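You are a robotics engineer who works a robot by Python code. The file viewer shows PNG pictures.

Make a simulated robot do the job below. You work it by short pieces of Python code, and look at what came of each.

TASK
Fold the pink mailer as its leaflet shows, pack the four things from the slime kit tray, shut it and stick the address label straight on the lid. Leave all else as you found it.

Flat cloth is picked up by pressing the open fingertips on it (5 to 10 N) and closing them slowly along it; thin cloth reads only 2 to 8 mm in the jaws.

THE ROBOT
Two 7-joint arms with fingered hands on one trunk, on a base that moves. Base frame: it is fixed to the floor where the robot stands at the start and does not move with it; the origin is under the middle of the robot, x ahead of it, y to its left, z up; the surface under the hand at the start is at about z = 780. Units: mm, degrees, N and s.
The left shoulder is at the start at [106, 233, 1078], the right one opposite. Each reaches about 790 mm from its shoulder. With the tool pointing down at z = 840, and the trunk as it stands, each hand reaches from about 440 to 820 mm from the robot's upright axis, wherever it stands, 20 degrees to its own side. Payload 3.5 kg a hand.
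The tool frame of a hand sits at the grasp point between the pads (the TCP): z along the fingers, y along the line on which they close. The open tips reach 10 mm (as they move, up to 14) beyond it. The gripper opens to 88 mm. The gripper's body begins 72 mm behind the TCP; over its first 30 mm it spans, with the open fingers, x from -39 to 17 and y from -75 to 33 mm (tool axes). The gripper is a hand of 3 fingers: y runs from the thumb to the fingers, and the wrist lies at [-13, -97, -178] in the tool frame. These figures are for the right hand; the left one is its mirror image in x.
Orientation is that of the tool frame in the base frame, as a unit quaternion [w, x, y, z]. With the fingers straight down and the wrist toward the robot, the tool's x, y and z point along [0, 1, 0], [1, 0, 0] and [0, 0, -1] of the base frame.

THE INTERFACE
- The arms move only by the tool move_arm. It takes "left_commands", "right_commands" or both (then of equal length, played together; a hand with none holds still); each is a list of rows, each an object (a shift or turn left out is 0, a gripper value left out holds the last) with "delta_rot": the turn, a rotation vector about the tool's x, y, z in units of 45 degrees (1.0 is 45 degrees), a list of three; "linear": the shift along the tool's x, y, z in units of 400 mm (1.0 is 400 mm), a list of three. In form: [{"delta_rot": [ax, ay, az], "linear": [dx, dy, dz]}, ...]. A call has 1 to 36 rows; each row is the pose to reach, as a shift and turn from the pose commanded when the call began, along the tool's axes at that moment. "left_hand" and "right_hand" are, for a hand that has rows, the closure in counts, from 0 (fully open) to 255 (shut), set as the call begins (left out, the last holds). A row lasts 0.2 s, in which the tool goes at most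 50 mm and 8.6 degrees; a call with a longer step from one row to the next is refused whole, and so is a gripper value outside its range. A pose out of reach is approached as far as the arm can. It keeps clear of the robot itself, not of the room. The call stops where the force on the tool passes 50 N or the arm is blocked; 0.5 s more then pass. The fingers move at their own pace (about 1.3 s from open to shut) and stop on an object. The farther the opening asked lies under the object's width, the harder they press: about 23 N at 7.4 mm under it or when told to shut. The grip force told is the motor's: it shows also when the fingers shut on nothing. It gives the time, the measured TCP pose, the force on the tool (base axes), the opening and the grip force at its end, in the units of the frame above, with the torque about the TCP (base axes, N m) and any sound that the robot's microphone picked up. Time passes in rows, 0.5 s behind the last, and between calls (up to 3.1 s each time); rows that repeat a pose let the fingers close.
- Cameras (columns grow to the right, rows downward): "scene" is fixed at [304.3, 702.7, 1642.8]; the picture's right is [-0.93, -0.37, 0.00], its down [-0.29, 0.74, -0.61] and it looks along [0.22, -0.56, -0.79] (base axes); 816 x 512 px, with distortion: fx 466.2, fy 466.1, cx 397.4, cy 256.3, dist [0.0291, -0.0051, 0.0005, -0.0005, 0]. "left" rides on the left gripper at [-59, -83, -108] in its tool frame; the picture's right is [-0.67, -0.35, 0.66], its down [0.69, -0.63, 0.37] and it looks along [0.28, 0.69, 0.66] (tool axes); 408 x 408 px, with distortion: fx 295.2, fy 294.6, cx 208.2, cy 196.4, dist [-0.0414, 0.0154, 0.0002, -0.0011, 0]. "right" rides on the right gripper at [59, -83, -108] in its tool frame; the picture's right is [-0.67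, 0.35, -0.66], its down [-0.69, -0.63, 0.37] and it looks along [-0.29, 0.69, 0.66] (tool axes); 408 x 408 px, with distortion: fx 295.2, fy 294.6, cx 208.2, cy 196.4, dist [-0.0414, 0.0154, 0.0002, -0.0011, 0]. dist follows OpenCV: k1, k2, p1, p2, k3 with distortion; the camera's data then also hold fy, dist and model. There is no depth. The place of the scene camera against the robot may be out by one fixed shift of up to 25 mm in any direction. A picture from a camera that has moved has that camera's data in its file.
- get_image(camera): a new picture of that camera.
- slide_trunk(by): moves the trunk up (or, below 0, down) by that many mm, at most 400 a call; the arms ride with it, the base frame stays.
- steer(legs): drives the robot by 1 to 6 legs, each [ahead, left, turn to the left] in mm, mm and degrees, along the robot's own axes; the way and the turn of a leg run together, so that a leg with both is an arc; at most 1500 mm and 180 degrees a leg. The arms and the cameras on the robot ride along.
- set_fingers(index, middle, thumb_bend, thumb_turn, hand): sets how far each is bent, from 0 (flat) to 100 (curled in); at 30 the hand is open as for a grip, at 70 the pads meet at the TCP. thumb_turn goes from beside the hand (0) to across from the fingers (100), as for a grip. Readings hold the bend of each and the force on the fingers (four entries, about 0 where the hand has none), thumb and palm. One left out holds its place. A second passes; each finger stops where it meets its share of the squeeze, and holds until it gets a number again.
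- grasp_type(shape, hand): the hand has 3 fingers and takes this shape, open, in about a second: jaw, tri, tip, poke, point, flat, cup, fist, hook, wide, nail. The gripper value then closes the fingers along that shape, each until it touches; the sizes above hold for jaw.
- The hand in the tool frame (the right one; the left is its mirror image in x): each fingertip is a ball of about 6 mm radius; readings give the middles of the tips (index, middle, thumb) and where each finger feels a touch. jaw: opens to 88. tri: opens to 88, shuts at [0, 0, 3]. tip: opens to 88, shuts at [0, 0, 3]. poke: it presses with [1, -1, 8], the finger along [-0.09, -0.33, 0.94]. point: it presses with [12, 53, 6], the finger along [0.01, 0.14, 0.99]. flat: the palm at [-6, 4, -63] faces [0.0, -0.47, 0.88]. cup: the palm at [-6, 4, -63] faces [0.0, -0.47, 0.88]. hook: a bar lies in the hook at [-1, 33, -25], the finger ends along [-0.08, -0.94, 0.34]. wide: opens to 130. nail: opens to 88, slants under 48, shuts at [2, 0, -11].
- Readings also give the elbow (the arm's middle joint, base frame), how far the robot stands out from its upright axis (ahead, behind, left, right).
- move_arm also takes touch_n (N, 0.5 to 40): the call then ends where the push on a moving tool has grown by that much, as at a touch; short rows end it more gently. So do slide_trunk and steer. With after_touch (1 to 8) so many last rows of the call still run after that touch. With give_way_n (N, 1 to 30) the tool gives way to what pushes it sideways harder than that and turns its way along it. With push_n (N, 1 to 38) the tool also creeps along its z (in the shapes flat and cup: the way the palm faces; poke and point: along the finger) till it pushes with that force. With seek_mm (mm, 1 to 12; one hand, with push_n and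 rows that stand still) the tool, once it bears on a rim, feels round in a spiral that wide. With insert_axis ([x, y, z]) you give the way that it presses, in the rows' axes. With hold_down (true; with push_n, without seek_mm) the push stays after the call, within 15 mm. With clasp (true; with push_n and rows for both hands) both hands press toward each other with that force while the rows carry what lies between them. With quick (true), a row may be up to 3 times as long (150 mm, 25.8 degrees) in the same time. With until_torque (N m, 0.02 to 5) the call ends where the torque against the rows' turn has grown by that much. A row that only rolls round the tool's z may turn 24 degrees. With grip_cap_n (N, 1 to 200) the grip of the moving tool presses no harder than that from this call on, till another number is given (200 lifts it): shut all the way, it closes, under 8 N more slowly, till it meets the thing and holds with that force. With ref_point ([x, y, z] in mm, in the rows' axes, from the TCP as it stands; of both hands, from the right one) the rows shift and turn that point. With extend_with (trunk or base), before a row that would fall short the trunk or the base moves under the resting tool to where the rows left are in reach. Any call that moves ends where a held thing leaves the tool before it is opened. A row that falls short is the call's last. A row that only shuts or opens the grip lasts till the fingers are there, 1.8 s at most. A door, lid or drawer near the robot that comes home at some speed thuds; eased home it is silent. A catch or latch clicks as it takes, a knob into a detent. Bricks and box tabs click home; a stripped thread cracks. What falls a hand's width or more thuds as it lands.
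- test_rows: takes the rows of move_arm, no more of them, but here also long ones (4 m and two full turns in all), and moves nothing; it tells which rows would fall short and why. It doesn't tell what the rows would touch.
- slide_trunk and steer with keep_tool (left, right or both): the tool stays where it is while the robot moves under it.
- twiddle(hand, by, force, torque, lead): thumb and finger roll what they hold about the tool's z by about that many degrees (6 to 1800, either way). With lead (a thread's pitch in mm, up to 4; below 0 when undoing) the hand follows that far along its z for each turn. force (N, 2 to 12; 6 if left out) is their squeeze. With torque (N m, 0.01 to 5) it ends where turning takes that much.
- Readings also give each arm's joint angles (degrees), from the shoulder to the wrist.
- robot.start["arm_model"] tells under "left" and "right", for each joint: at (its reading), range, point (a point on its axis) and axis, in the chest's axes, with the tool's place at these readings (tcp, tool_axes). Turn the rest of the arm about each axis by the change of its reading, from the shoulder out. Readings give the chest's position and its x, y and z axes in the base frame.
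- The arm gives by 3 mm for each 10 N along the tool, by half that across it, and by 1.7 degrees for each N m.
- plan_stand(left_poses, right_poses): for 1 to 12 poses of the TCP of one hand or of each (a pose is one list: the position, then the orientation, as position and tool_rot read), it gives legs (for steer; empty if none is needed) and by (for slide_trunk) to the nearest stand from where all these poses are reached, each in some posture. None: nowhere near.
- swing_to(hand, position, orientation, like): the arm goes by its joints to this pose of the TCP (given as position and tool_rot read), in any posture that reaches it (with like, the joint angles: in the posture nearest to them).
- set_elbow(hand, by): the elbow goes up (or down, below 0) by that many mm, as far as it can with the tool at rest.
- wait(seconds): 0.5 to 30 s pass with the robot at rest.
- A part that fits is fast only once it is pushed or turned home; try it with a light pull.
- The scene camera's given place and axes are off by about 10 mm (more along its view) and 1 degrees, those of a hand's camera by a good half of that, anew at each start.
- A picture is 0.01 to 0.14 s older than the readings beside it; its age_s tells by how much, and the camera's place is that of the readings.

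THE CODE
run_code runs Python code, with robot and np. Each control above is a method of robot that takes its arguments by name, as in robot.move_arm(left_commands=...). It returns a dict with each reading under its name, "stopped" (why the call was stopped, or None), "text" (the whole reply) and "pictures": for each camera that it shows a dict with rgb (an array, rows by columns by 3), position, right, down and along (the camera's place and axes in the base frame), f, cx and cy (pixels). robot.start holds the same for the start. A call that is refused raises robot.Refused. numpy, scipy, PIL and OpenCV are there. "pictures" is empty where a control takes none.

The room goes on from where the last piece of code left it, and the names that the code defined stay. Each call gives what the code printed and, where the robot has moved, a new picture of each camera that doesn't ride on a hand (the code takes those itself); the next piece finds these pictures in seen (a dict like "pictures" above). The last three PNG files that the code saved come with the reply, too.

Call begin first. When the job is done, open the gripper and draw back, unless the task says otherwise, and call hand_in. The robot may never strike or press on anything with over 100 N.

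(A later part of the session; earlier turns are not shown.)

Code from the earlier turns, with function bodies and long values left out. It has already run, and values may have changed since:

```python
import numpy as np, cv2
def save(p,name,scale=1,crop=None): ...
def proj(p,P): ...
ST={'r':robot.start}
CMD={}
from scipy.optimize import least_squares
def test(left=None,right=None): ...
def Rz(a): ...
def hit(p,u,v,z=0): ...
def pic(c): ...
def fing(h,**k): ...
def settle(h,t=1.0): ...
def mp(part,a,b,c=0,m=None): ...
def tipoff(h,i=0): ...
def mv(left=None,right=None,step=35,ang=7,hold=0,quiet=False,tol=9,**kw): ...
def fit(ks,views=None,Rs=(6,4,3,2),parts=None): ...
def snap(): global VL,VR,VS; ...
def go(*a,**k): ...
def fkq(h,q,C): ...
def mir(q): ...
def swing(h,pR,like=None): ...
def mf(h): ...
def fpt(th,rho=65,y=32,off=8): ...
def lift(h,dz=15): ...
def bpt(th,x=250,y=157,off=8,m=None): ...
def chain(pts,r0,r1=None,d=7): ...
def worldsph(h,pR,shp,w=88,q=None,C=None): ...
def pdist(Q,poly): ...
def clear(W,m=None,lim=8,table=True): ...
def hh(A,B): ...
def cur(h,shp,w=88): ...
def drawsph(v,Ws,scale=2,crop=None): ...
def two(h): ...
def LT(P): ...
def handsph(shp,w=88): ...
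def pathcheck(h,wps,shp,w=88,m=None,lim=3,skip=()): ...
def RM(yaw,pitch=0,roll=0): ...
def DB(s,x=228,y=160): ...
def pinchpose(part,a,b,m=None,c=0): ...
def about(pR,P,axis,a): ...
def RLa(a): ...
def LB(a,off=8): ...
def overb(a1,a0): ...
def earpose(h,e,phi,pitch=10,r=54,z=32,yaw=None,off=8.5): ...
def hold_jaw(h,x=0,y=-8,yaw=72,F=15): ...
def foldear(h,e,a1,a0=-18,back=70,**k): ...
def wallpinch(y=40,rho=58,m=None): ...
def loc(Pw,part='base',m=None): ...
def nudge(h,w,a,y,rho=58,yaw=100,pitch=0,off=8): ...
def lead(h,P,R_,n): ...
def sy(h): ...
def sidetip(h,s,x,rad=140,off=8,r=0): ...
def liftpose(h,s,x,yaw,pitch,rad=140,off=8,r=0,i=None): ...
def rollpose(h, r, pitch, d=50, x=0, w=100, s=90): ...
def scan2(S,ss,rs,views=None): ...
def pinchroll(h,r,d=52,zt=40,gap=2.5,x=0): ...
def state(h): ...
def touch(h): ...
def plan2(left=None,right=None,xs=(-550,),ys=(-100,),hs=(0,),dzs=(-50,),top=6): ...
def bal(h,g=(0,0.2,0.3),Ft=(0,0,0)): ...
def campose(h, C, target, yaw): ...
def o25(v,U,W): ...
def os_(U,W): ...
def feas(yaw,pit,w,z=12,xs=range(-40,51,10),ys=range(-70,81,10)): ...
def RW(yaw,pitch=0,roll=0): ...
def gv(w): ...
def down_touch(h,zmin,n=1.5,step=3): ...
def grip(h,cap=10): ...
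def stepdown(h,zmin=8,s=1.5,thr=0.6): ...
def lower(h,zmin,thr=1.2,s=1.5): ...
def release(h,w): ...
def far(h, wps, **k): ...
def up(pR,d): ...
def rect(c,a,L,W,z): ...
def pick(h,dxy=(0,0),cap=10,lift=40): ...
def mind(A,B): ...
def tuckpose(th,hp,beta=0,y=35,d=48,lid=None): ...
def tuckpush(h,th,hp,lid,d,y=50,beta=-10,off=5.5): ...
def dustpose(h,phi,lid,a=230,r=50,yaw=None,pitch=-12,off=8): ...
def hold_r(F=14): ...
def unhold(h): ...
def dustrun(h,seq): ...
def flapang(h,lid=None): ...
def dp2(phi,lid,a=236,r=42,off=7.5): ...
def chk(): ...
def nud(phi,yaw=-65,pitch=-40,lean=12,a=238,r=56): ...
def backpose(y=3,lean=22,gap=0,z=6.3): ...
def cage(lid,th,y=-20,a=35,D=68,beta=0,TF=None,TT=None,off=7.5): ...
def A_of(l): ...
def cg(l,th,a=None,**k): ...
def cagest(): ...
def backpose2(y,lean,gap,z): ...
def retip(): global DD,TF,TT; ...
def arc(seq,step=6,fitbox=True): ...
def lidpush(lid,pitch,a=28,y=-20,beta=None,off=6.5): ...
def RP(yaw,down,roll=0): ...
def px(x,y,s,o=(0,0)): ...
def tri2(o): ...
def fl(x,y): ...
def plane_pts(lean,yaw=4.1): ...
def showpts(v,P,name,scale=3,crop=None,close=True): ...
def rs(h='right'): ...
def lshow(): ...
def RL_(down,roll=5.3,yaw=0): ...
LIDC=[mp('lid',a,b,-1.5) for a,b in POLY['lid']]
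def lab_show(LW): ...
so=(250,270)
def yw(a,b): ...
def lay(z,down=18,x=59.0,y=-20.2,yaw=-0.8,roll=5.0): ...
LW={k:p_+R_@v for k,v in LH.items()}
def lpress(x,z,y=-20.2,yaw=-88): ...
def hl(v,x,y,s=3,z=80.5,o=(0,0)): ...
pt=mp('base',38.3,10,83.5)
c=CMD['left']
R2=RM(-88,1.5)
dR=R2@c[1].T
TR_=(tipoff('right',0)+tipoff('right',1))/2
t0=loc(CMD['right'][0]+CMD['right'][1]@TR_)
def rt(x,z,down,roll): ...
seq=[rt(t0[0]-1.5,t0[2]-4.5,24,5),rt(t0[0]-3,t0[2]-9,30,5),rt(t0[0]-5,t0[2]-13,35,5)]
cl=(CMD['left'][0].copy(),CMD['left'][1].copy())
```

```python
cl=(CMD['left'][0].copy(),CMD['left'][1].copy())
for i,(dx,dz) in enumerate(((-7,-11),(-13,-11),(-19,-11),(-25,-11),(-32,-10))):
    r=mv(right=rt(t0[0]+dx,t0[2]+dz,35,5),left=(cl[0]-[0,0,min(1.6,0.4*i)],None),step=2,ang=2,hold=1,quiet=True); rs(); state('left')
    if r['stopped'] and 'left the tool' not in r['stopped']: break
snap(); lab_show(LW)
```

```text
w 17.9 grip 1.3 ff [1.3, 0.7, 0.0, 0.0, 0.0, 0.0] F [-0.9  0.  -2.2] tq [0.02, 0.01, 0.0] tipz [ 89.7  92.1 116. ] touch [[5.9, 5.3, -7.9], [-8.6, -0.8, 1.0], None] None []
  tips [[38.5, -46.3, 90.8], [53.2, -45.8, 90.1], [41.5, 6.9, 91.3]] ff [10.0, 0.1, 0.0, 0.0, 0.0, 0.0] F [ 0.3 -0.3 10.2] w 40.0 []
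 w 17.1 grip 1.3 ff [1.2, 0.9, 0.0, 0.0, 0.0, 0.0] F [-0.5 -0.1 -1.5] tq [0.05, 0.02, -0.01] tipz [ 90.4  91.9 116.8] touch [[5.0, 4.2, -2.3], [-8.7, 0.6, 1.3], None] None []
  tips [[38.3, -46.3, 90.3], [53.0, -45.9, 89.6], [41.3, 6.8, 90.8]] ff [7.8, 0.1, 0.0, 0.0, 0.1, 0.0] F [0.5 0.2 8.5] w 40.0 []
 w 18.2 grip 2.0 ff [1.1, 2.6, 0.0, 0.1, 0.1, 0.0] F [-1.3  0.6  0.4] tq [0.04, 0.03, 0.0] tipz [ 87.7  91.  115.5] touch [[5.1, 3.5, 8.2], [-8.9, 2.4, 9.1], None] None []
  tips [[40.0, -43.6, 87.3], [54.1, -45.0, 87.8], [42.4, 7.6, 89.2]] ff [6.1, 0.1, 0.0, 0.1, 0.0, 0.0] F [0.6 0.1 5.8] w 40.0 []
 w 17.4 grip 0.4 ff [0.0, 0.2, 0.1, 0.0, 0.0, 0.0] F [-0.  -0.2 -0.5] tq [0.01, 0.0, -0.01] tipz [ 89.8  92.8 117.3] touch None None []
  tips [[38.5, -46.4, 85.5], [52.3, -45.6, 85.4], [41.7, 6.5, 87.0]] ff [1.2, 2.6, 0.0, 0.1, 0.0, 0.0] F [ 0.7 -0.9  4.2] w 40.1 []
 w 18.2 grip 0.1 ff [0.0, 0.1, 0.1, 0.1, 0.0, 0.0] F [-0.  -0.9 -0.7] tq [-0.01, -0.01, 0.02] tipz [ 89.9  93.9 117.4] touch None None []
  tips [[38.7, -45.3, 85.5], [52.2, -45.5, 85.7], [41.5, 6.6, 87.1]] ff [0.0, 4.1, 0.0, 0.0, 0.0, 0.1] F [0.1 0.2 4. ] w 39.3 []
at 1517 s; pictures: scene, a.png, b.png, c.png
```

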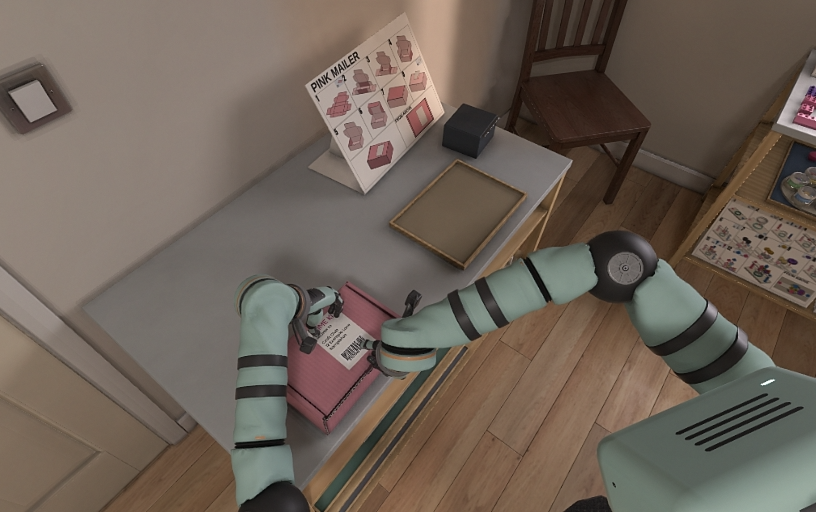

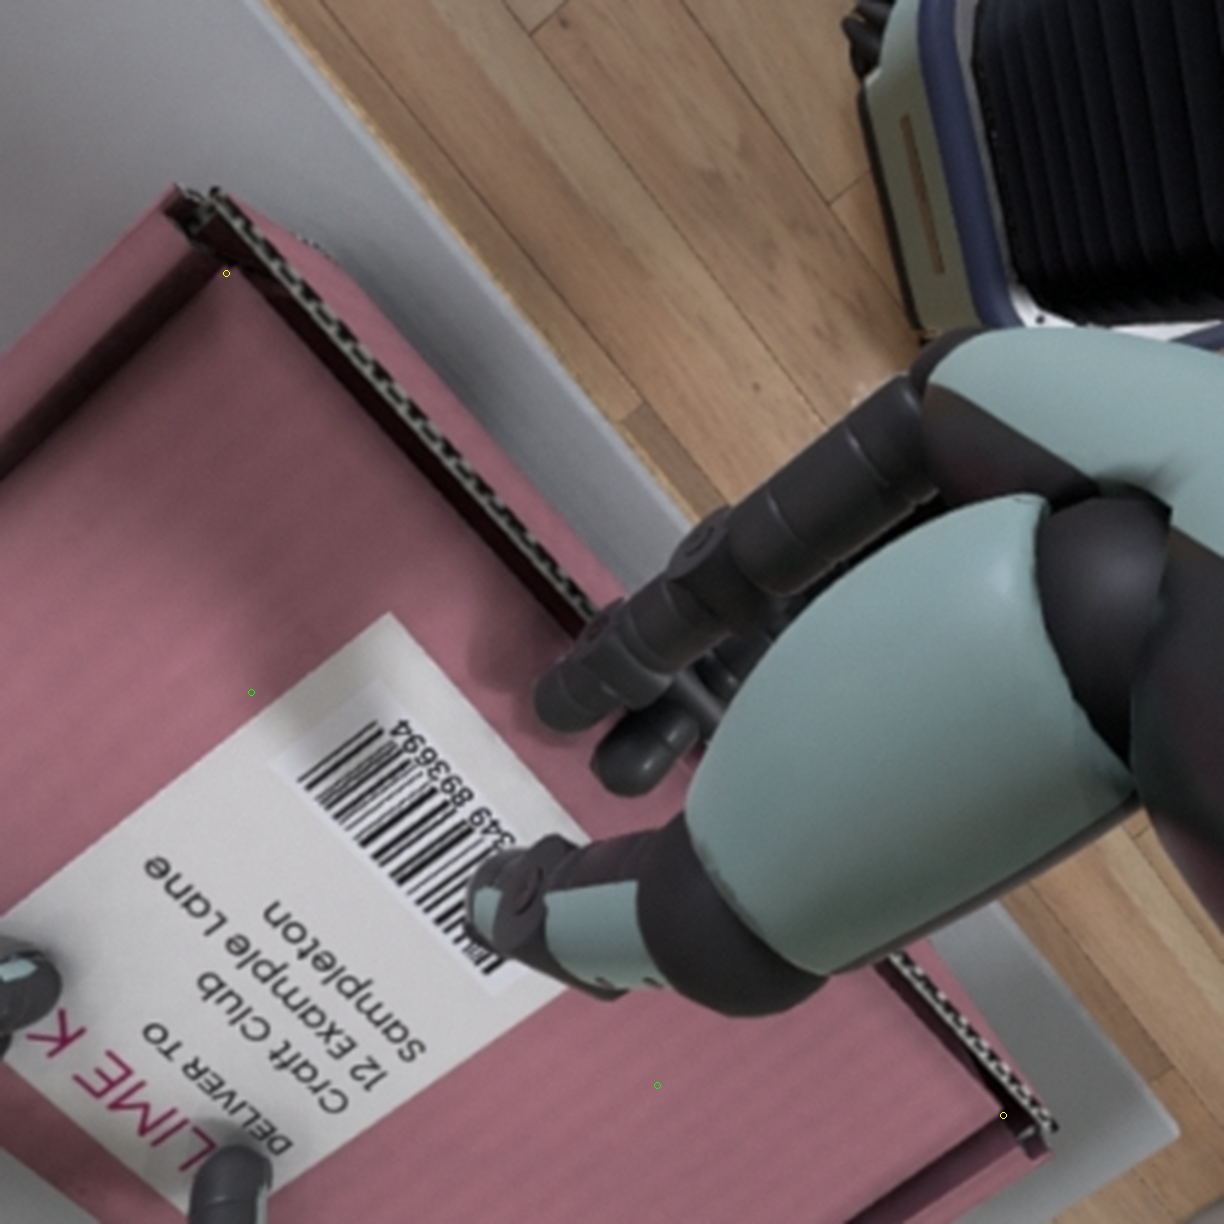

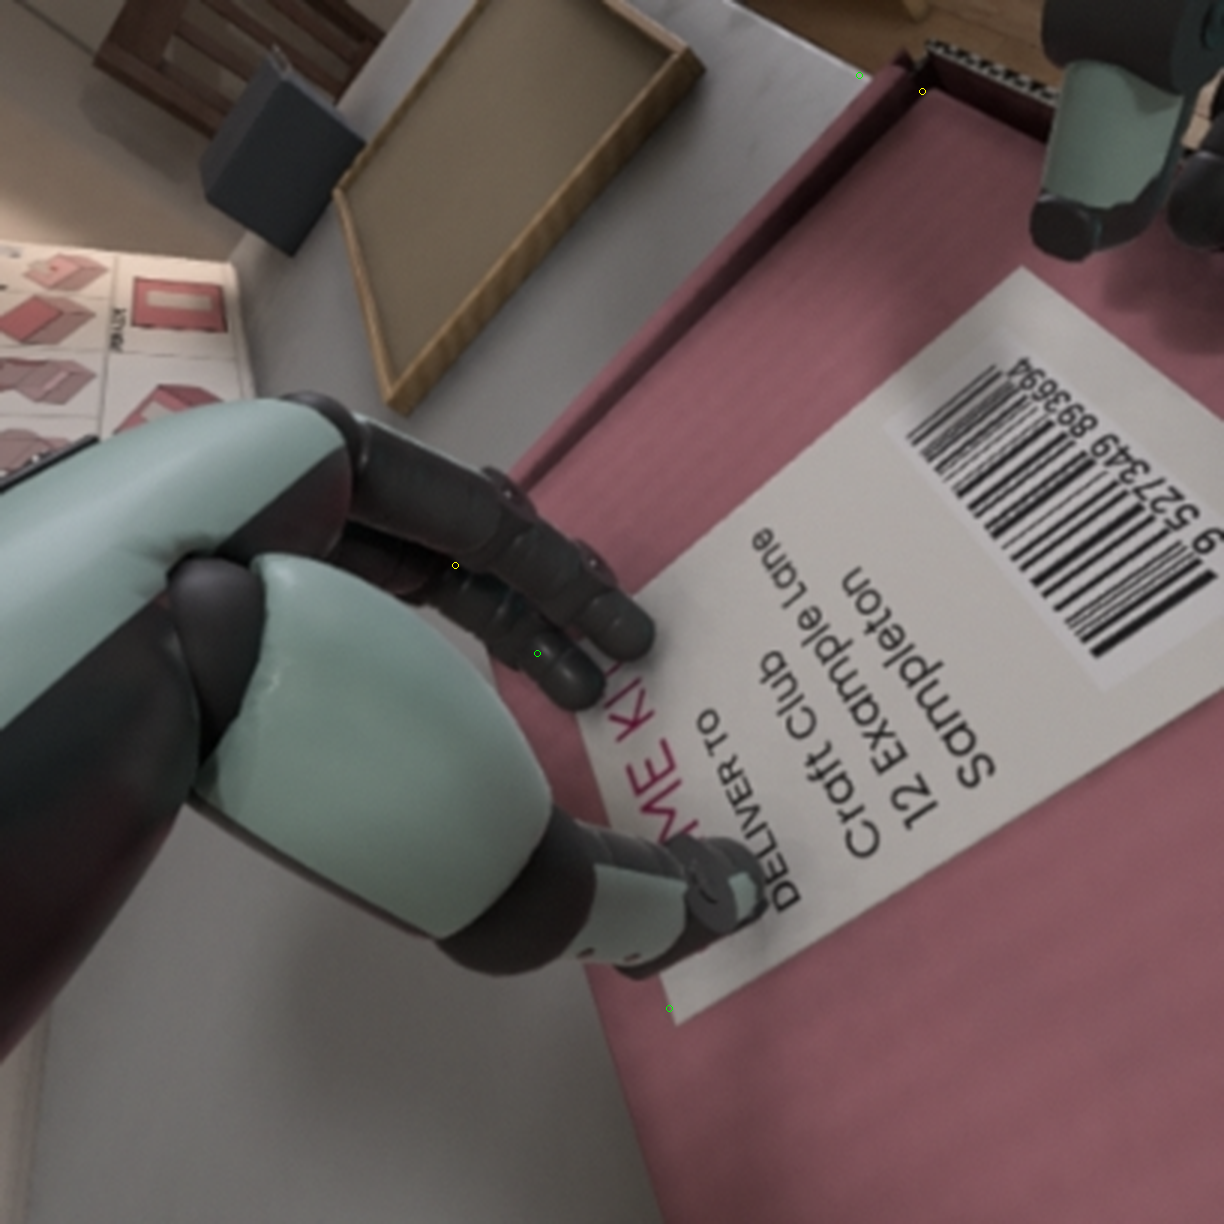

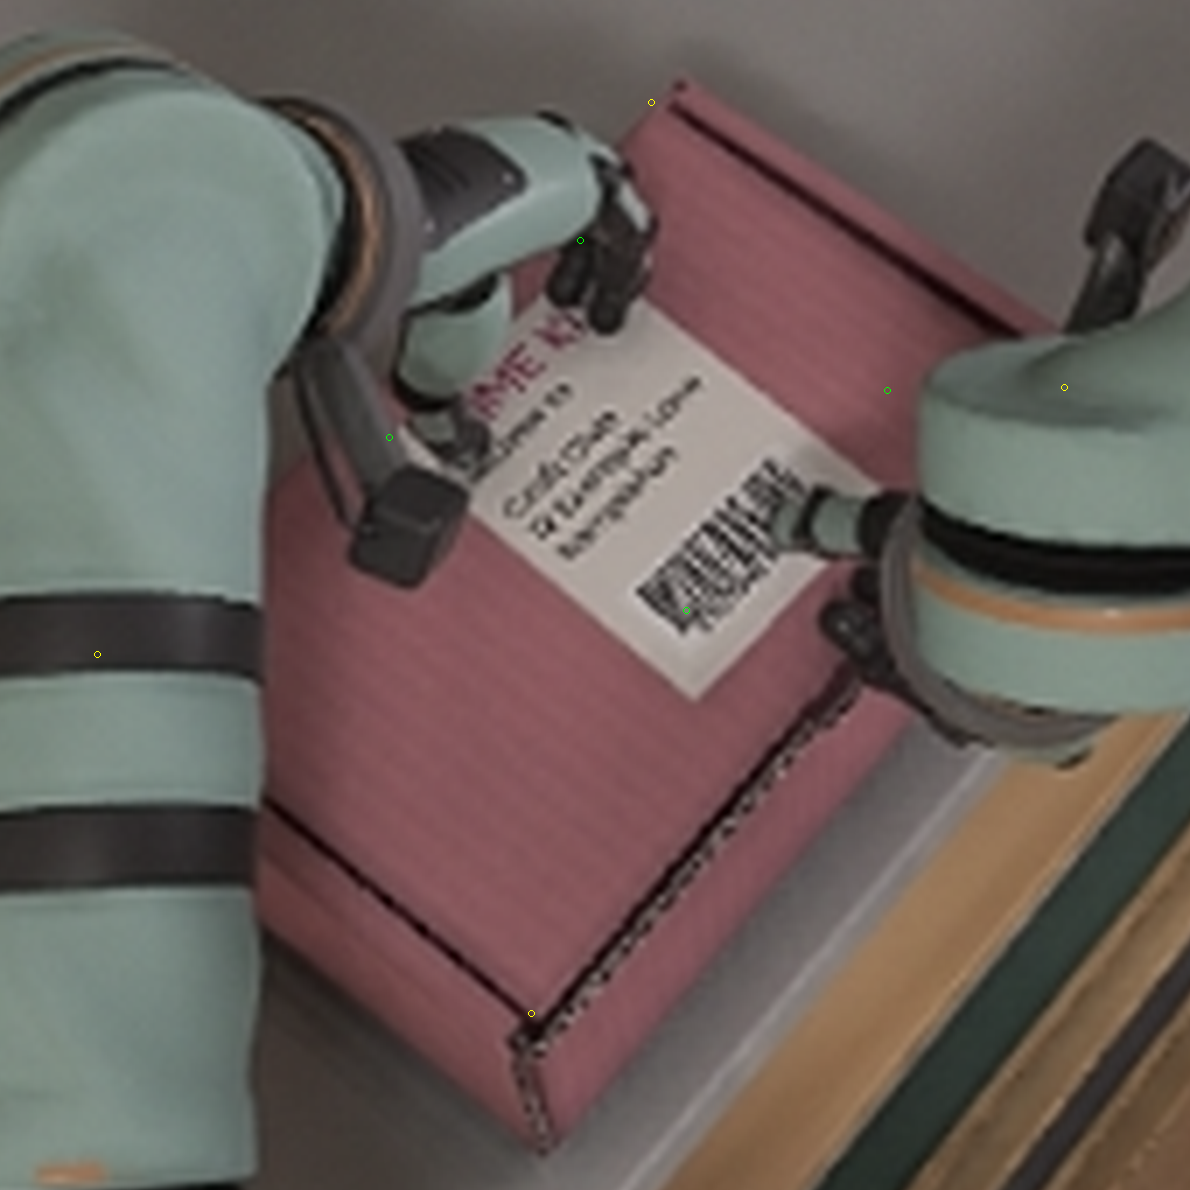

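```python
def ang(P,Q_): d=Q_-P; return round((np.degrees(np.arctan2(d[1],d[0]))+45)%90-45,2)
def edges(v,E,s=3,o=(0,0),z=79.5):
    for k,(a,b) in E.items():
        A,B=hl(v,*a,s=s,o=o,z=z),hl(v,*b,s=s,o=o,z=z); print(' ',k,np.round(A,1),np.round(B,1),ang(A,B))
print('left'); edges(VL,dict(far=((578,716),(676,1026)),lft=((676,1026),(1224,688)),rgt=((640,596),(1023,267)),near=((1023,267),(1224,427)),lidback=((583,964),(667,1224)),lidright=((520,492),(925,96))))
print('right'); edges(VR,dict(rgt=((0,917),(389,612)),near=((389,612),(588,840)),lft=((272,1198),(570,988)),far=((0,1058),(190,1214)),lidright=((0,481),(232,267)),lidleft=((846,1224),(1003,1119))))
print('scene'); edges(VS,dict(lft=((470,505),(695,702)),rgt=((645,297),(880,495)),near=((695,702),(825,560)),lidleft=((262,795),(532,1020)),lidright=((668,107),(1010,337))),s=7,o=so)
```

```text
left
  far [ 59.4 -43.5] [63.1 18.5] -3.34
  lft [63.1 18.5] [-29.5  23.9] -3.3
  rgt [ 35. -56.] [-55.9 -49.8] -3.91
  near [-55.9 -49.8] [-53.4  -3.4] -3.09
  lidback [77.2  0.3] [76.7 41.5] 0.64
  lidright [  51.8 -111.7] [ -72.6 -102.9] -4.07
right
  rgt [ 37.4 -57.5] [-56.2 -52.6] -2.97
  near [-56.2 -52.6] [-53.2   1. ] -3.23
  lft [48.2 20.2] [-30.1  22.3] -1.58
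  far [ 61.7 -37.7] [63.5 12. ] -2.04
  lidright [ -24.7 -108.7] [ -76.  -107.1] -1.8
  lidleft [-34.  105.5] [-74.2 105.6] -0.05
scene
  lft [30.4 18.2] [-54.2  24. ] -3.95
  rgt [ 35.7 -58.3] [-55.1 -50.5] -4.91
  near [-54.2  24. ] [-55.5 -26.9] -1.44
  lidleft [ 16.5 108.6] [-76.2 109.2] -0.36
  lidright [  72.8 -110.3] [ -53.4 -110. ] -0.15
at 1517 s; pictures: none, as the robot has not moved
```

```python
c=CMD['right']; r=mv(right=[(c[0]+[-15,0,15],None),(c[0]+[-90,-60,70],None)],step=10,hold=1,quiet=True)
c=CMD['left']; r=mv(left=[(c[0]+[0,0,8],None)],step=2,hold=1,quiet=True); state('left')
r=mv(left=[(c[0]+[0,20,60],None),(c[0]+[10,130,100],None)],step=15,hold=2,quiet=True)
snap(); fit('x y yaw f b lid')
showpts(VR,[(LIDC,'yellow')],'a.png'); showpts(VL,[(LIDC,'yellow')],'b.png'); showpts(VS,[(LIDC,'yellow')],'c.png',scale=7,crop=(250,270,420,440))
```

```text
tips [[38.8, -44.8, 90.0], [54.0, -45.8, 88.9], [41.8, 7.2, 91.8]] ff [0.0, 0.0, 0.0, 0.1, 0.0, 0.0] F [ 0.3  0.2 -0.6] w 39.9 []
fit {'x': (96.4, 0.2), 'y': (-243.1, 0.1), 'yaw': (0.8, 0.1), 'f': (89.0, 0.2), 'b': (90.2, 0.2), 'lid': (92.2, 0.2)} n 1125 med 0.08
at 1525 s; pictures: scene, a.png, b.png, c.png
```

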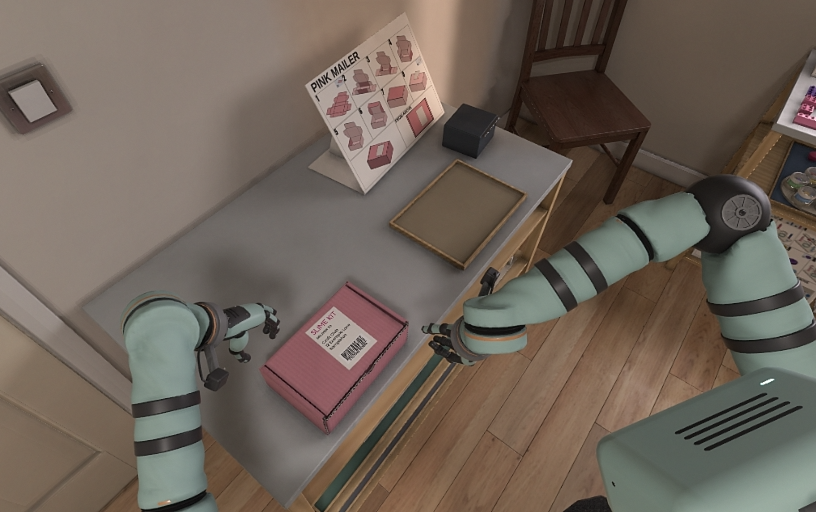

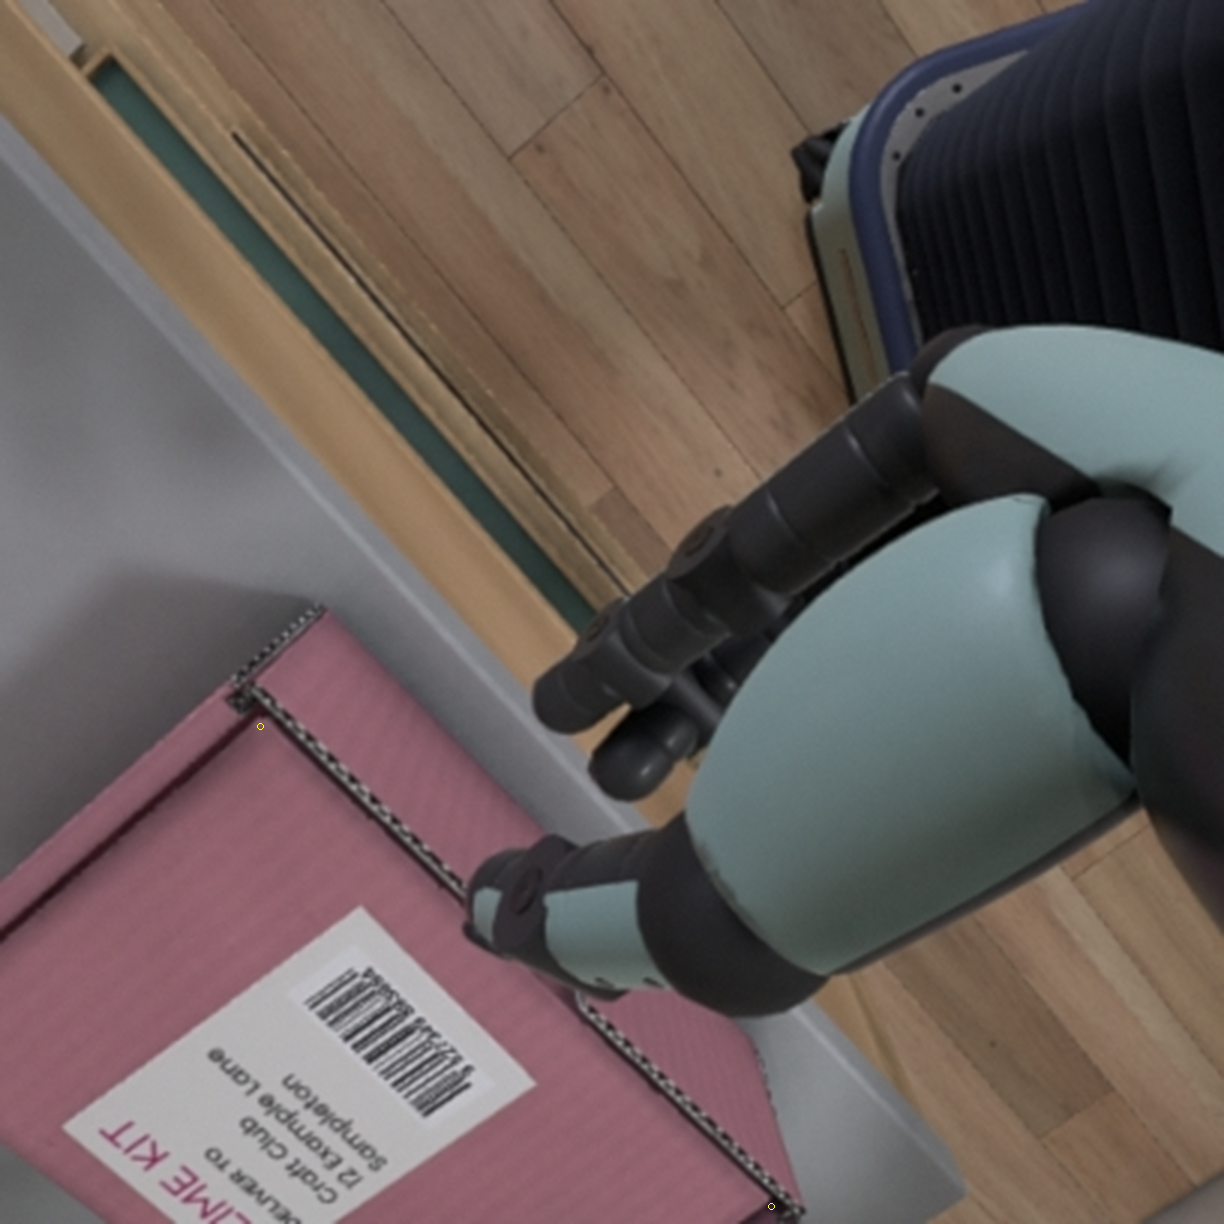

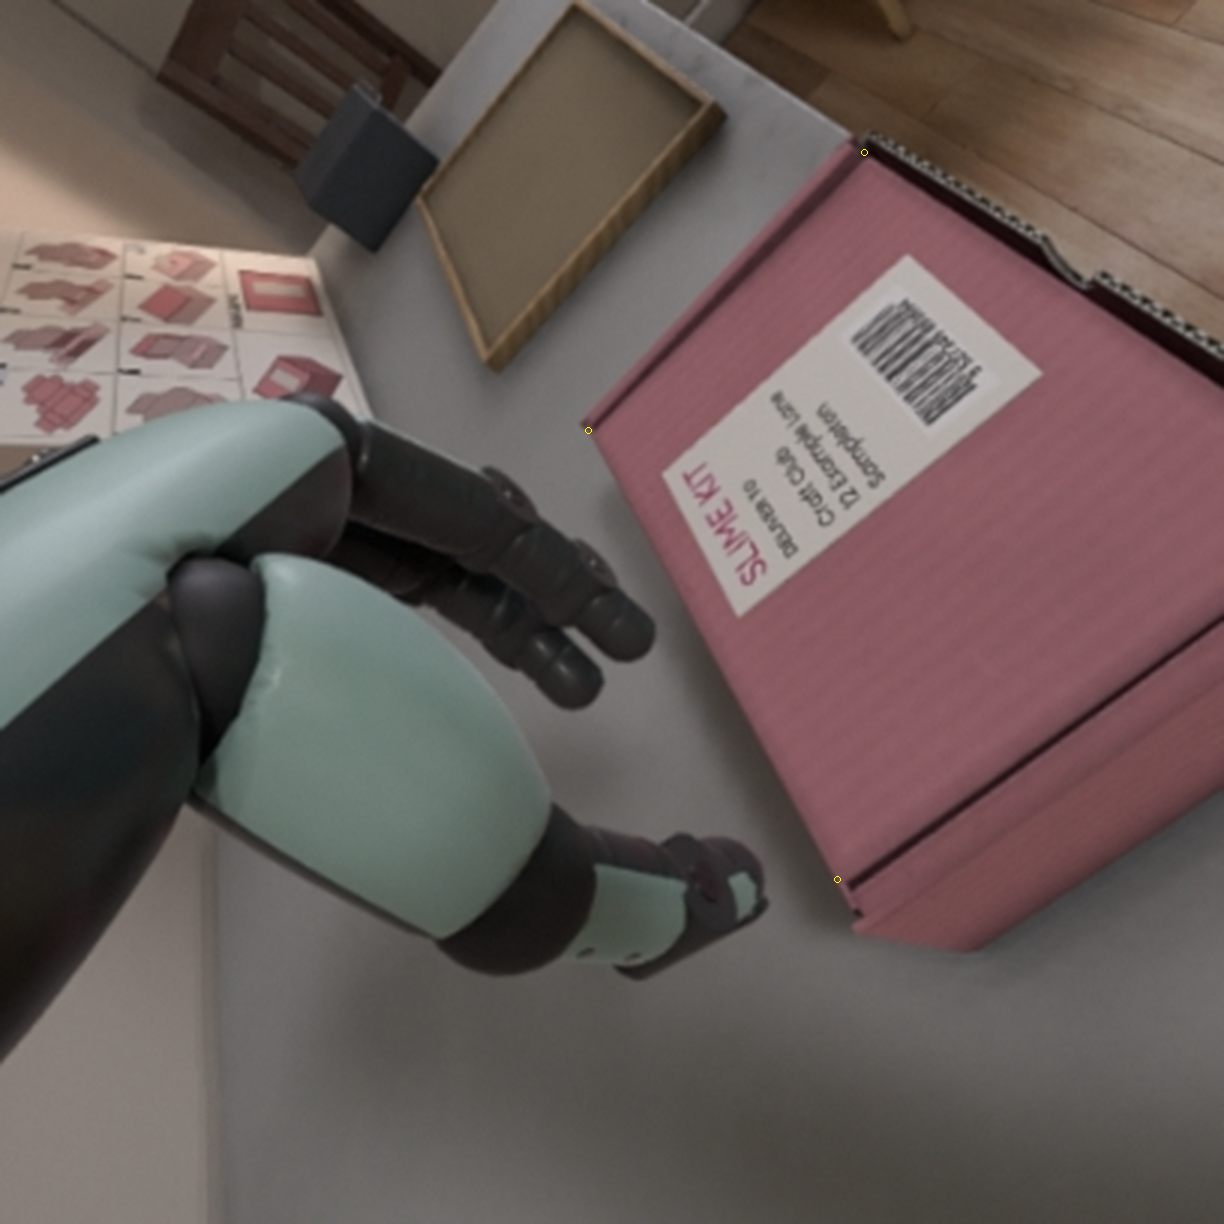

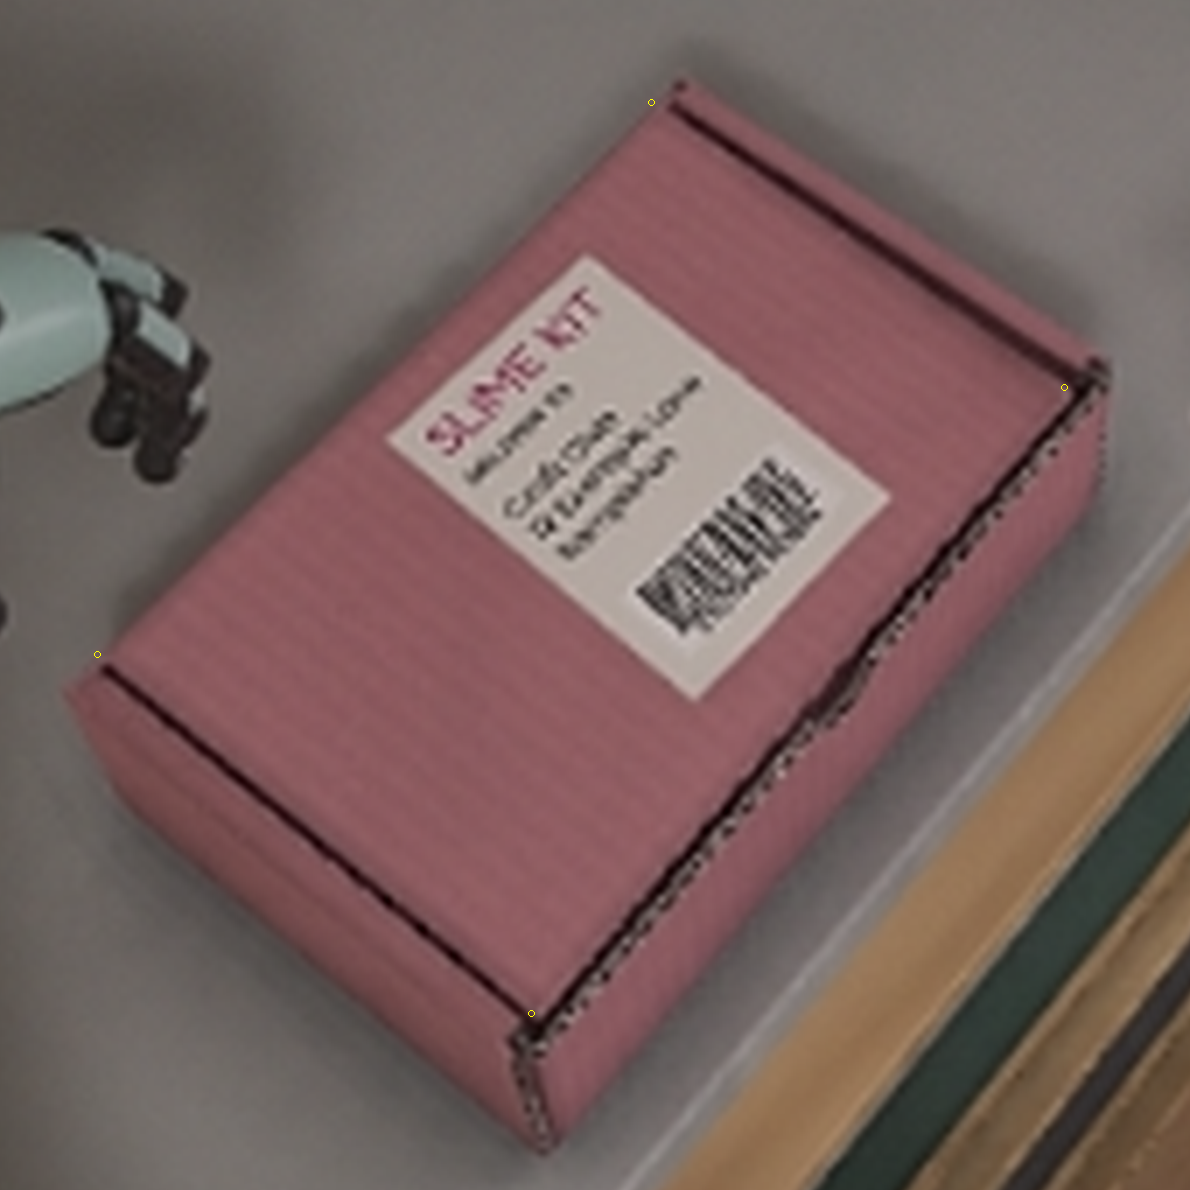

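```python
obs={'NR':[(VR,px(361,905,3)),(VS,px(891,497,7,so)),(VL,px(907,253,3))],
'NL':[(VR,px(538,1083,3)),(VS,px(696,702,7,so)),(VL,px(1043,373,3))],
'FL':[(VS,px(386,439,7,so)),(VL,px(739,617,3))],
'FR':[(VR,px(62,1128,3)),(VS,px(586,253,7,so)),(VL,px(662,472,3))],
'lFR':[(VS,px(1076,396,7,so)),(VL,px(868,160,3))],'lBR':[(VS,px(664,107,7,so)),(VL,px(594,428,3))],
'lBL':[(VS,px(103,664,7,so)),(VL,px(848,886,3))]}
Q={}
for k,o in obs.items():
    P,e=tri2(o); Q[k]=loc(P); print(k,np.round(Q[k],1),e)
print('label long',yw('NR','FR'),yw('NL','FL'),'short',yw('NR','NL')-90,yw('FR','FL')-90,'lid',yw('lBR','lBL')-90,yw('lFR','lBR'))
print('label centre',np.mean([Q[k] for k in('NR','NL','FL','FR')],0))
import cv2
def und(v,uv): return np.array([hit(v,*u,79.0)[:2] for u in uv])
S=und(VS,[px(*u,7,so) for u in ((664,107),(1076,396),(535,1022),(103,664))]); H=cv2.getPerspectiveTransform(S.astype('f'),np.array([(76.5,-109),(-76.5,-109),(-76.5,109),(76.5,109)],'f'))
Lq=cv2.perspectiveTransform(und(VS,[px(*u,7,so) for u in ((386,439),(586,253),(891,497),(696,702))])[None].astype('f'),H)[0]; print(np.round(Lq,1),Lq.mean(0),[ang(Lq[i],Lq[(i+1)%4]) for i in range(4)])
```

```text
NR [-55.2 -52.7  73.6] [-0.  -0.1 -0.6 -0.2  0.1 -0.2]
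NL [-51.5  24.1  73.9] [-0.1 -0.2 -1.   0.   0.1 -0.3]
FL [64.4 16.6 74.2] [-0.1 -0.1  0.1 -0. ]
FR [ 59.6 -58.3  77.6] [ 0.1 -0.1 -0.5 -0.1 -0.1 -0.2]
lFR [ -74.7 -111.2   68.4] [-0.2 -0.7  0.4  0. ]
lBR [  74.9 -110.    76.8] [-0.1 -0.2  0.1 -0. ]
lBL [ 78.8 107.4  70.1] [-0. -0.  0.  0.]
label long -2.77 -3.73 short -2.75 -3.700000000000003 lid -1.0300000000000011 0.47
label centre [  4.3 -17.6  74.8]
[[ 64.5  17.6]
 [ 61.2 -58.9]
 [-55.5 -53.7]
 [-52.7  22.6]] [  4.4 -18.1] [np.float32(-2.46), np.float32(-2.52), np.float32(-2.14), np.float32(-2.48)]
at 1525 s; pictures: none, as the robot has not moved
```

```python
from scipy.ndimage import map_coordinates
LB=dict(x=4.4,y=-17.8,yaw=-2.8)
def labpts(x,y,yaw,n=14):
    C4=np.array([(58.2,38.5),(58.2,-38.5),(-58.2,-38.5),(-58.2,38.5)])@Rz(yaw)[:2,:2].T+[x,y]; P=[];T=[]
    for i in range(4):
        a,b=C4[i],C4[(i+1)%4]
        for t in np.linspace(0.06,0.94,n): p=a+(b-a)*t; P.append(p); T.append(p+(b-a)*0.01)
    f=lambda A:np.array([mp('base',p[0],p[1],75.5+p[0]*0.02) for p in A]); return f(P),f(T)
def labfit(v,R=4):
    G=v['rgb'][:,:,1].astype(float); x=np.array(list(LB.values()))
    for R in (R,R*0.6):
        P,T=labpts(*x); u=proj(v,P); t=proj(v,T)-u; t/=np.linalg.norm(t,axis=1)[:,None]; n=np.c_[-t[:,1],t[:,0]]
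        n*=np.sign(((u.mean(0)-u)*n).sum(1))[:,None]
        s=np.linspace(-R,R,41); g=lambda d:map_coordinates(G,[(u[:,1,None]+n[:,1,None]*(s+d)),(u[:,0,None]+n[:,0,None]*(s+d))],order=1,cval=0)
        gr=g(0.7)-g(-0.7); j=gr.argmax(1); ok=(gr.max(1)>18)&(j>0)&(j<40)&(u.min(1)>6)&(u[:,0]<G.shape[1]-6)&(u[:,1]<G.shape[0]-6)
        U=u+n*s[j,None]; r=least_squares(lambda x:((proj(v,labpts(*x)[0])-U)*n).sum(1)[ok],x,loss='cauchy',f_scale=0.5); x=r.x
    return np.round(x,2).tolist(),int(ok.sum())
print(labfit(VS),labfit(VL),labfit(VR))
r=mv(left=CMD['left'],hold=5,left_hand=gv(78),quiet=True); settle('left',0.6); sy('left')
TL=np.array([tipoff('left',i) for i in range(3)]); print(TL)
def lpress(x,z,y=-17.8,yaw=-88,pitch=0):
    R2=RM(yaw,pitch); T=TL@R2.T; cen=(T[:2].mean(0)+T[2])/2
    return (mp('base',x,y,z)-np.r_[cen[:2],T[:,2].min()],R2)
wp=[lpress(10,160,y=30,yaw=-55),lpress(4,115,yaw=-32)]
print(mind(worldsph('left',lpress(4,84,yaw=-22),'jaw',78),worldsph('right',CMD['right'],'jaw',30)),mind(worldsph('left',wp[1],'jaw',78),worldsph('right',CMD['right'],'jaw',30)))
pathcheck('left',wp+[lpress(4,84,yaw=-32)],'jaw',w=78,lim=3); test(left=wp+[lpress(4,84,yaw=-32),lpress(4,84,yaw=-15)])
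```

```text
([3.2, -17.8, -2.82], 56) ([4.82, -16.93, -3.12], 56) ([4.64, -17.45, -2.8], 44)
left jaw [34.0, 35.0, 35.0, 98.0] [[-5.5, 45.2, 4.3], [9.5, 44.4, 3.7], [-0.1, -46.7, 3.7]] 78.0
[[ -5.5  45.2   4.3]
 [  9.5  44.4   3.7]
 [ -0.1 -46.7   3.7]]
(32, 'cam', 'thumb') (58, 'cam', 'thumb')
path left margin 40 {('idx', 'lid'): 2, ('mid', 'lid'): 1}
every row is in reach
left fingertips at the last pose, as now bent (base frame): [[568.0, 335.0, 867.0], [574.0, 348.0, 868.0], [492.0, 385.0, 869.0]]
at 1527 s; pictures: scene
```

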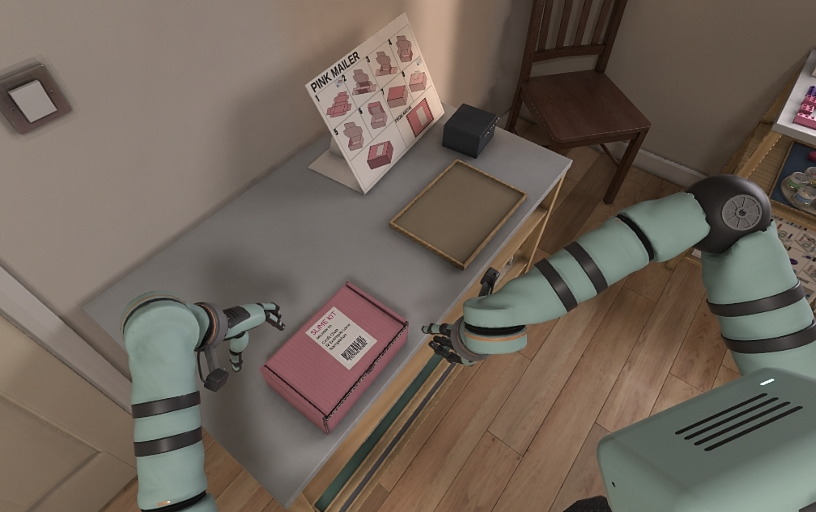

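```python
sy('right'); c=CMD['right']; mv(right=(c[0]+[0,-45,10],None),step=15,hold=1,quiet=True)
far('left',wp,step=22); go(left=lpress(4,92,yaw=-32),step=6,hold=2); state('left')
pit=0; z=92
for i in range(12):
    ff=ST['r']['left_finger forces']; fi,th=ff[0]+ff[1],ff[4]
    if fi>0.9 and th>0.9: break
    if fi>0.9: pit-=0.9; z-=0.0
    elif th>0.9: pit+=0.9
    else: z-=1.5
    R2=RM(-32,pit); p0=lpress(4,z,yaw=-32)[0]; dz=0.75*abs(pit)/0.9
    go(left=(p0-[0,0,dz],R2),step=2,ang=1,hold=2); state('left')
snap(); print(labfit(VS),labfit(VR)); save(VR,'a.png',scale=2.5); save(VL,'b.png',scale=2.5)
```

```text
far err [-0.5  0.2 -1.3] -> [-0.5  0.2 -1.3]
  tips [[39.2, -46.6, 91.8], [46.3, -34.1, 92.5], [-35.7, 7.0, 92.0]] ff [0.1, 0.0, 0.0, 0.1, 0.0, 0.0] F [ 0.   0.1 -0.1] w 78.2 []
  tips [[39.9, -47.0, 91.1], [47.1, -34.5, 91.8], [-35.0, 6.6, 91.3]] ff [0.0, 0.0, 0.0, 0.0, 0.1, 0.1] F [ 0.1 -0.   0.2] w 78.2 []
  tips [[38.0, -46.1, 89.1], [45.2, -33.6, 89.8], [-36.9, 7.5, 89.3]] ff [0.0, 0.1, 0.0, 0.0, 0.0, 0.0] F [-0.1  0.3 -0.2] w 78.2 []
  tips [[38.6, -47.3, 87.9], [45.8, -34.8, 88.6], [-36.2, 6.3, 88.1]] ff [0.0, 0.1, 0.0, 0.1, 0.1, 0.0] F [0.1 0.2 0.2] w 78.2 []
  tips [[38.5, -46.5, 86.3], [45.7, -34.0, 87.0], [-36.3, 7.1, 86.5]] ff [0.1, 0.0, 0.0, 0.1, 0.0, 0.0] F [ 0.3 -0.1  0.4] w 78.2 []
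  tips [[39.0, -46.1, 84.9], [46.2, -33.6, 85.6], [-35.8, 7.4, 85.1]] ff [0.0, 0.1, 0.0, 0.1, 0.0, 0.1] F [-0.   0.2  0.1] w 78.2 []
  tips [[38.9, -46.1, 84.6], [46.0, -33.5, 85.3], [-36.1, 7.4, 84.4]] ff [0.0, 1.7, 0.0, 0.1, 0.0, 0.1] F [-0.3 -0.1  1.4] w 78.2 []
  tips [[39.8, -46.7, 83.9], [46.9, -34.2, 84.5], [-35.1, 6.9, 82.7]] ff [0.0, 2.9, 0.0, 0.1, 0.1, 0.1] F [-0.3  0.1  3. ] w 78.1 []
  tips [[39.3, -47.3, 83.9], [46.5, -34.8, 84.7], [-35.5, 6.3, 81.6]] ff [0.0, 2.3, 0.2, 0.1, 0.3, 0.1] F [-0.   0.1  2.6] w 78.2 []
  tips [[39.0, -47.3, 84.6], [46.4, -35.3, 84.7], [-35.9, 6.2, 80.5]] ff [0.1, 2.9, 0.0, 0.0, 1.3, 0.1] F [-0.2  0.2  3.7] w 79.2 []
([2.74, -18.33, -2.38], 27) ([3.95, -15.56, -2.79], 33)
at 1539 s; pictures: scene, a.png, b.png
```

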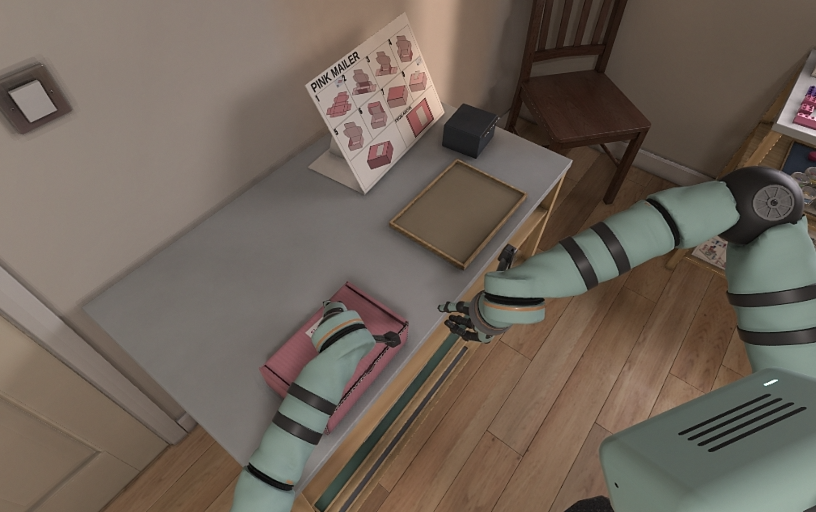

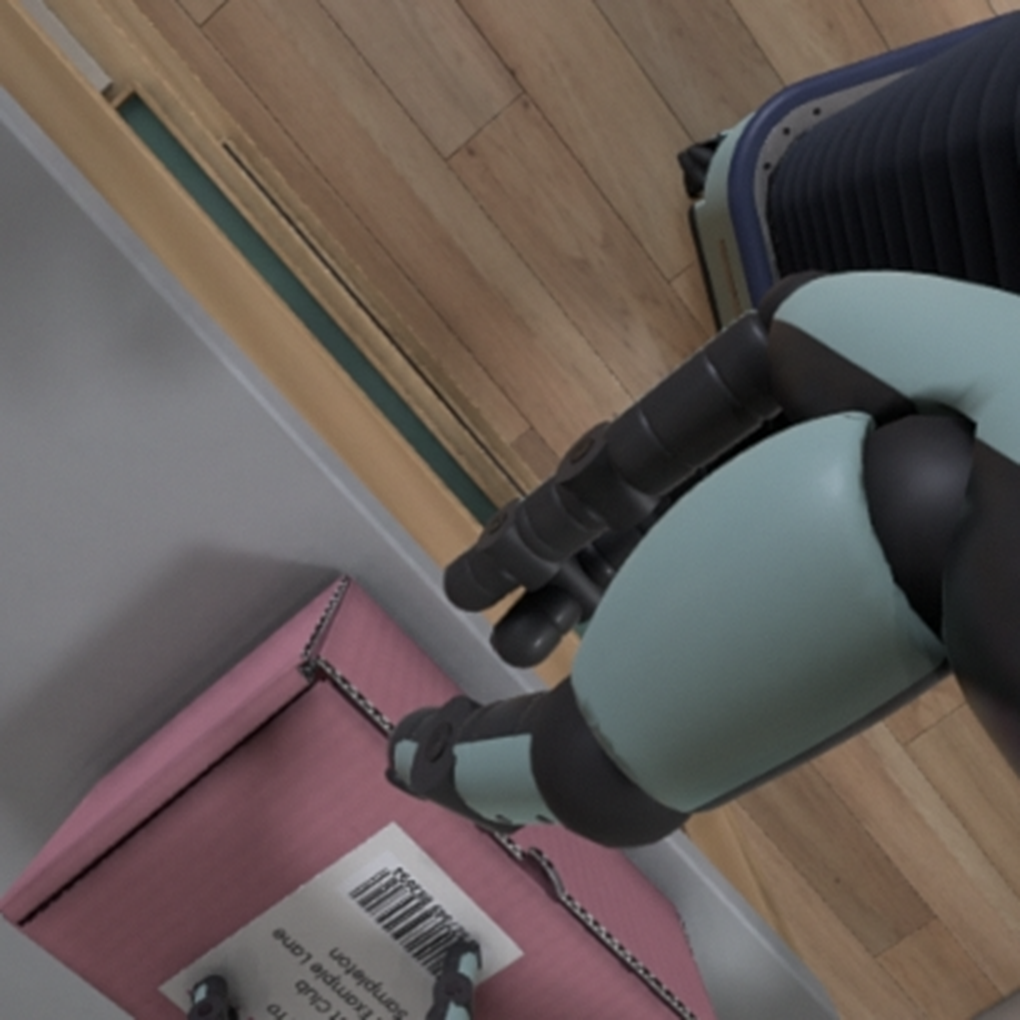

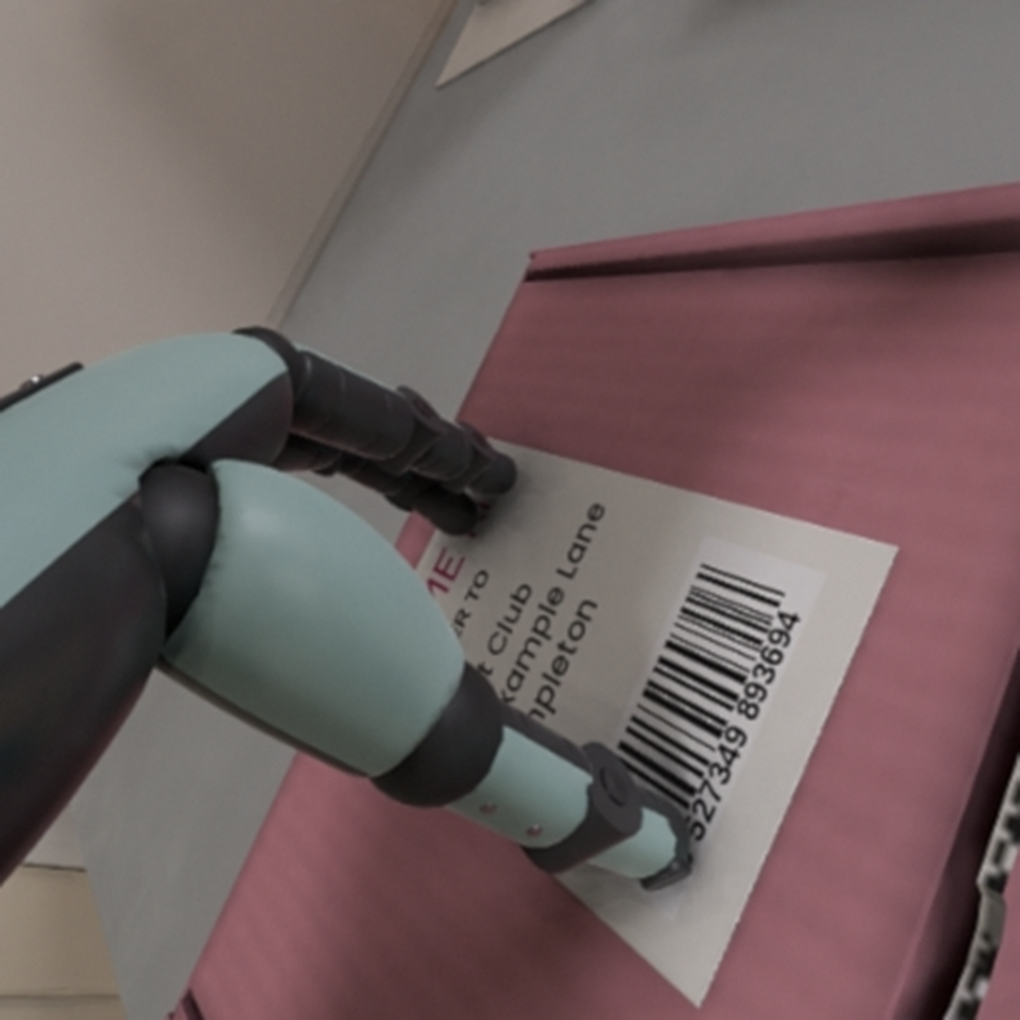

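```python
cen=mp('base',5,-15,77); c0=(CMD['left'][0].copy(),CMD['left'][1].copy())
for a in (2,4,6,8,10,12):
    r=mv(left=(cen+Rz(a)@(c0[0]-cen),Rz(a)@c0[1]),step=2,ang=1,hold=2,quiet=True)
    VR=pic('right'); L_=labfit(VR); print(a,L_,ST['r']['left_torque'],end=' '); state('left')
    if L_[0][2]>-0.7: break
snap(); fit('x y yaw'); save(VR,'a.png',scale=2.5); save(VL,'b.png',scale=2.5)
```

```text
2 ([3.91, -15.18, -2.64], 33) [0.06, 0.01, -0.01]   tips [[38.9, -45.0, 83.9], [45.9, -32.4, 84.9], [-36.2, 5.6, 81.0]] ff [0.0, 1.1, 0.0, 0.1, 2.5, 0.1] F [0.2 0.4 3.1] w 79.7 []
4 ([3.92, -15.18, -2.68], 33) [0.03, -0.02, -0.11]   tips [[40.0, -43.5, 84.4], [45.6, -29.9, 84.1], [-37.2, 5.8, 81.1]] ff [0.0, 2.0, 0.0, 0.1, 2.3, 0.0] F [ 0.3 -0.2  4.2] w 79.9 []
6 ([3.95, -15.26, -2.74], 33) [0.07, 0.04, -0.01]   tips [[41.0, -39.9, 85.1], [47.0, -27.4, 86.2], [-33.1, 2.8, 81.7]] ff [0.0, 2.0, 0.0, 0.0, 3.5, 0.0] F [-0.7  1.2  5.7] w 76.5 []
8 ([3.91, -15.09, -2.64], 33) [0.03, 0.03, -0.06]   tips [[41.3, -39.8, 83.7], [46.8, -26.4, 84.8], [-35.8, 2.0, 80.2]] ff [0.0, 2.2, 0.0, 0.1, 2.6, 0.0] F [0.5 0.4 4.9] w 78.4 []
10 ([3.96, -15.16, -2.65], 33) [0.03, -0.05, -0.01]   tips [[42.0, -38.5, 83.4], [49.3, -26.9, 84.8], [-36.5, -0.1, 81.3]] ff [0.0, 2.1, 0.1, 0.0, 2.0, 0.0] F [-0.3  0.7  4.6] w 76.7 []
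12 ([3.99, -15.16, -2.71], 33) [0.0, -0.02, -0.08]   tips [[45.7, -35.7, 84.3], [51.1, -23.9, 86.0], [-35.8, -0.1, 82.3]] ff [0.0, 2.3, 0.1, 0.0, 1.6, 0.0] F [-0.7 -0.2  3.6] w 76.4 []
fit {'x': (95.8, 0.1), 'y': (-243.5, 0.1), 'yaw': (0.8, 0.1)} n 793 med 0.07
at 1546 s; pictures: scene, a.png, b.png
```

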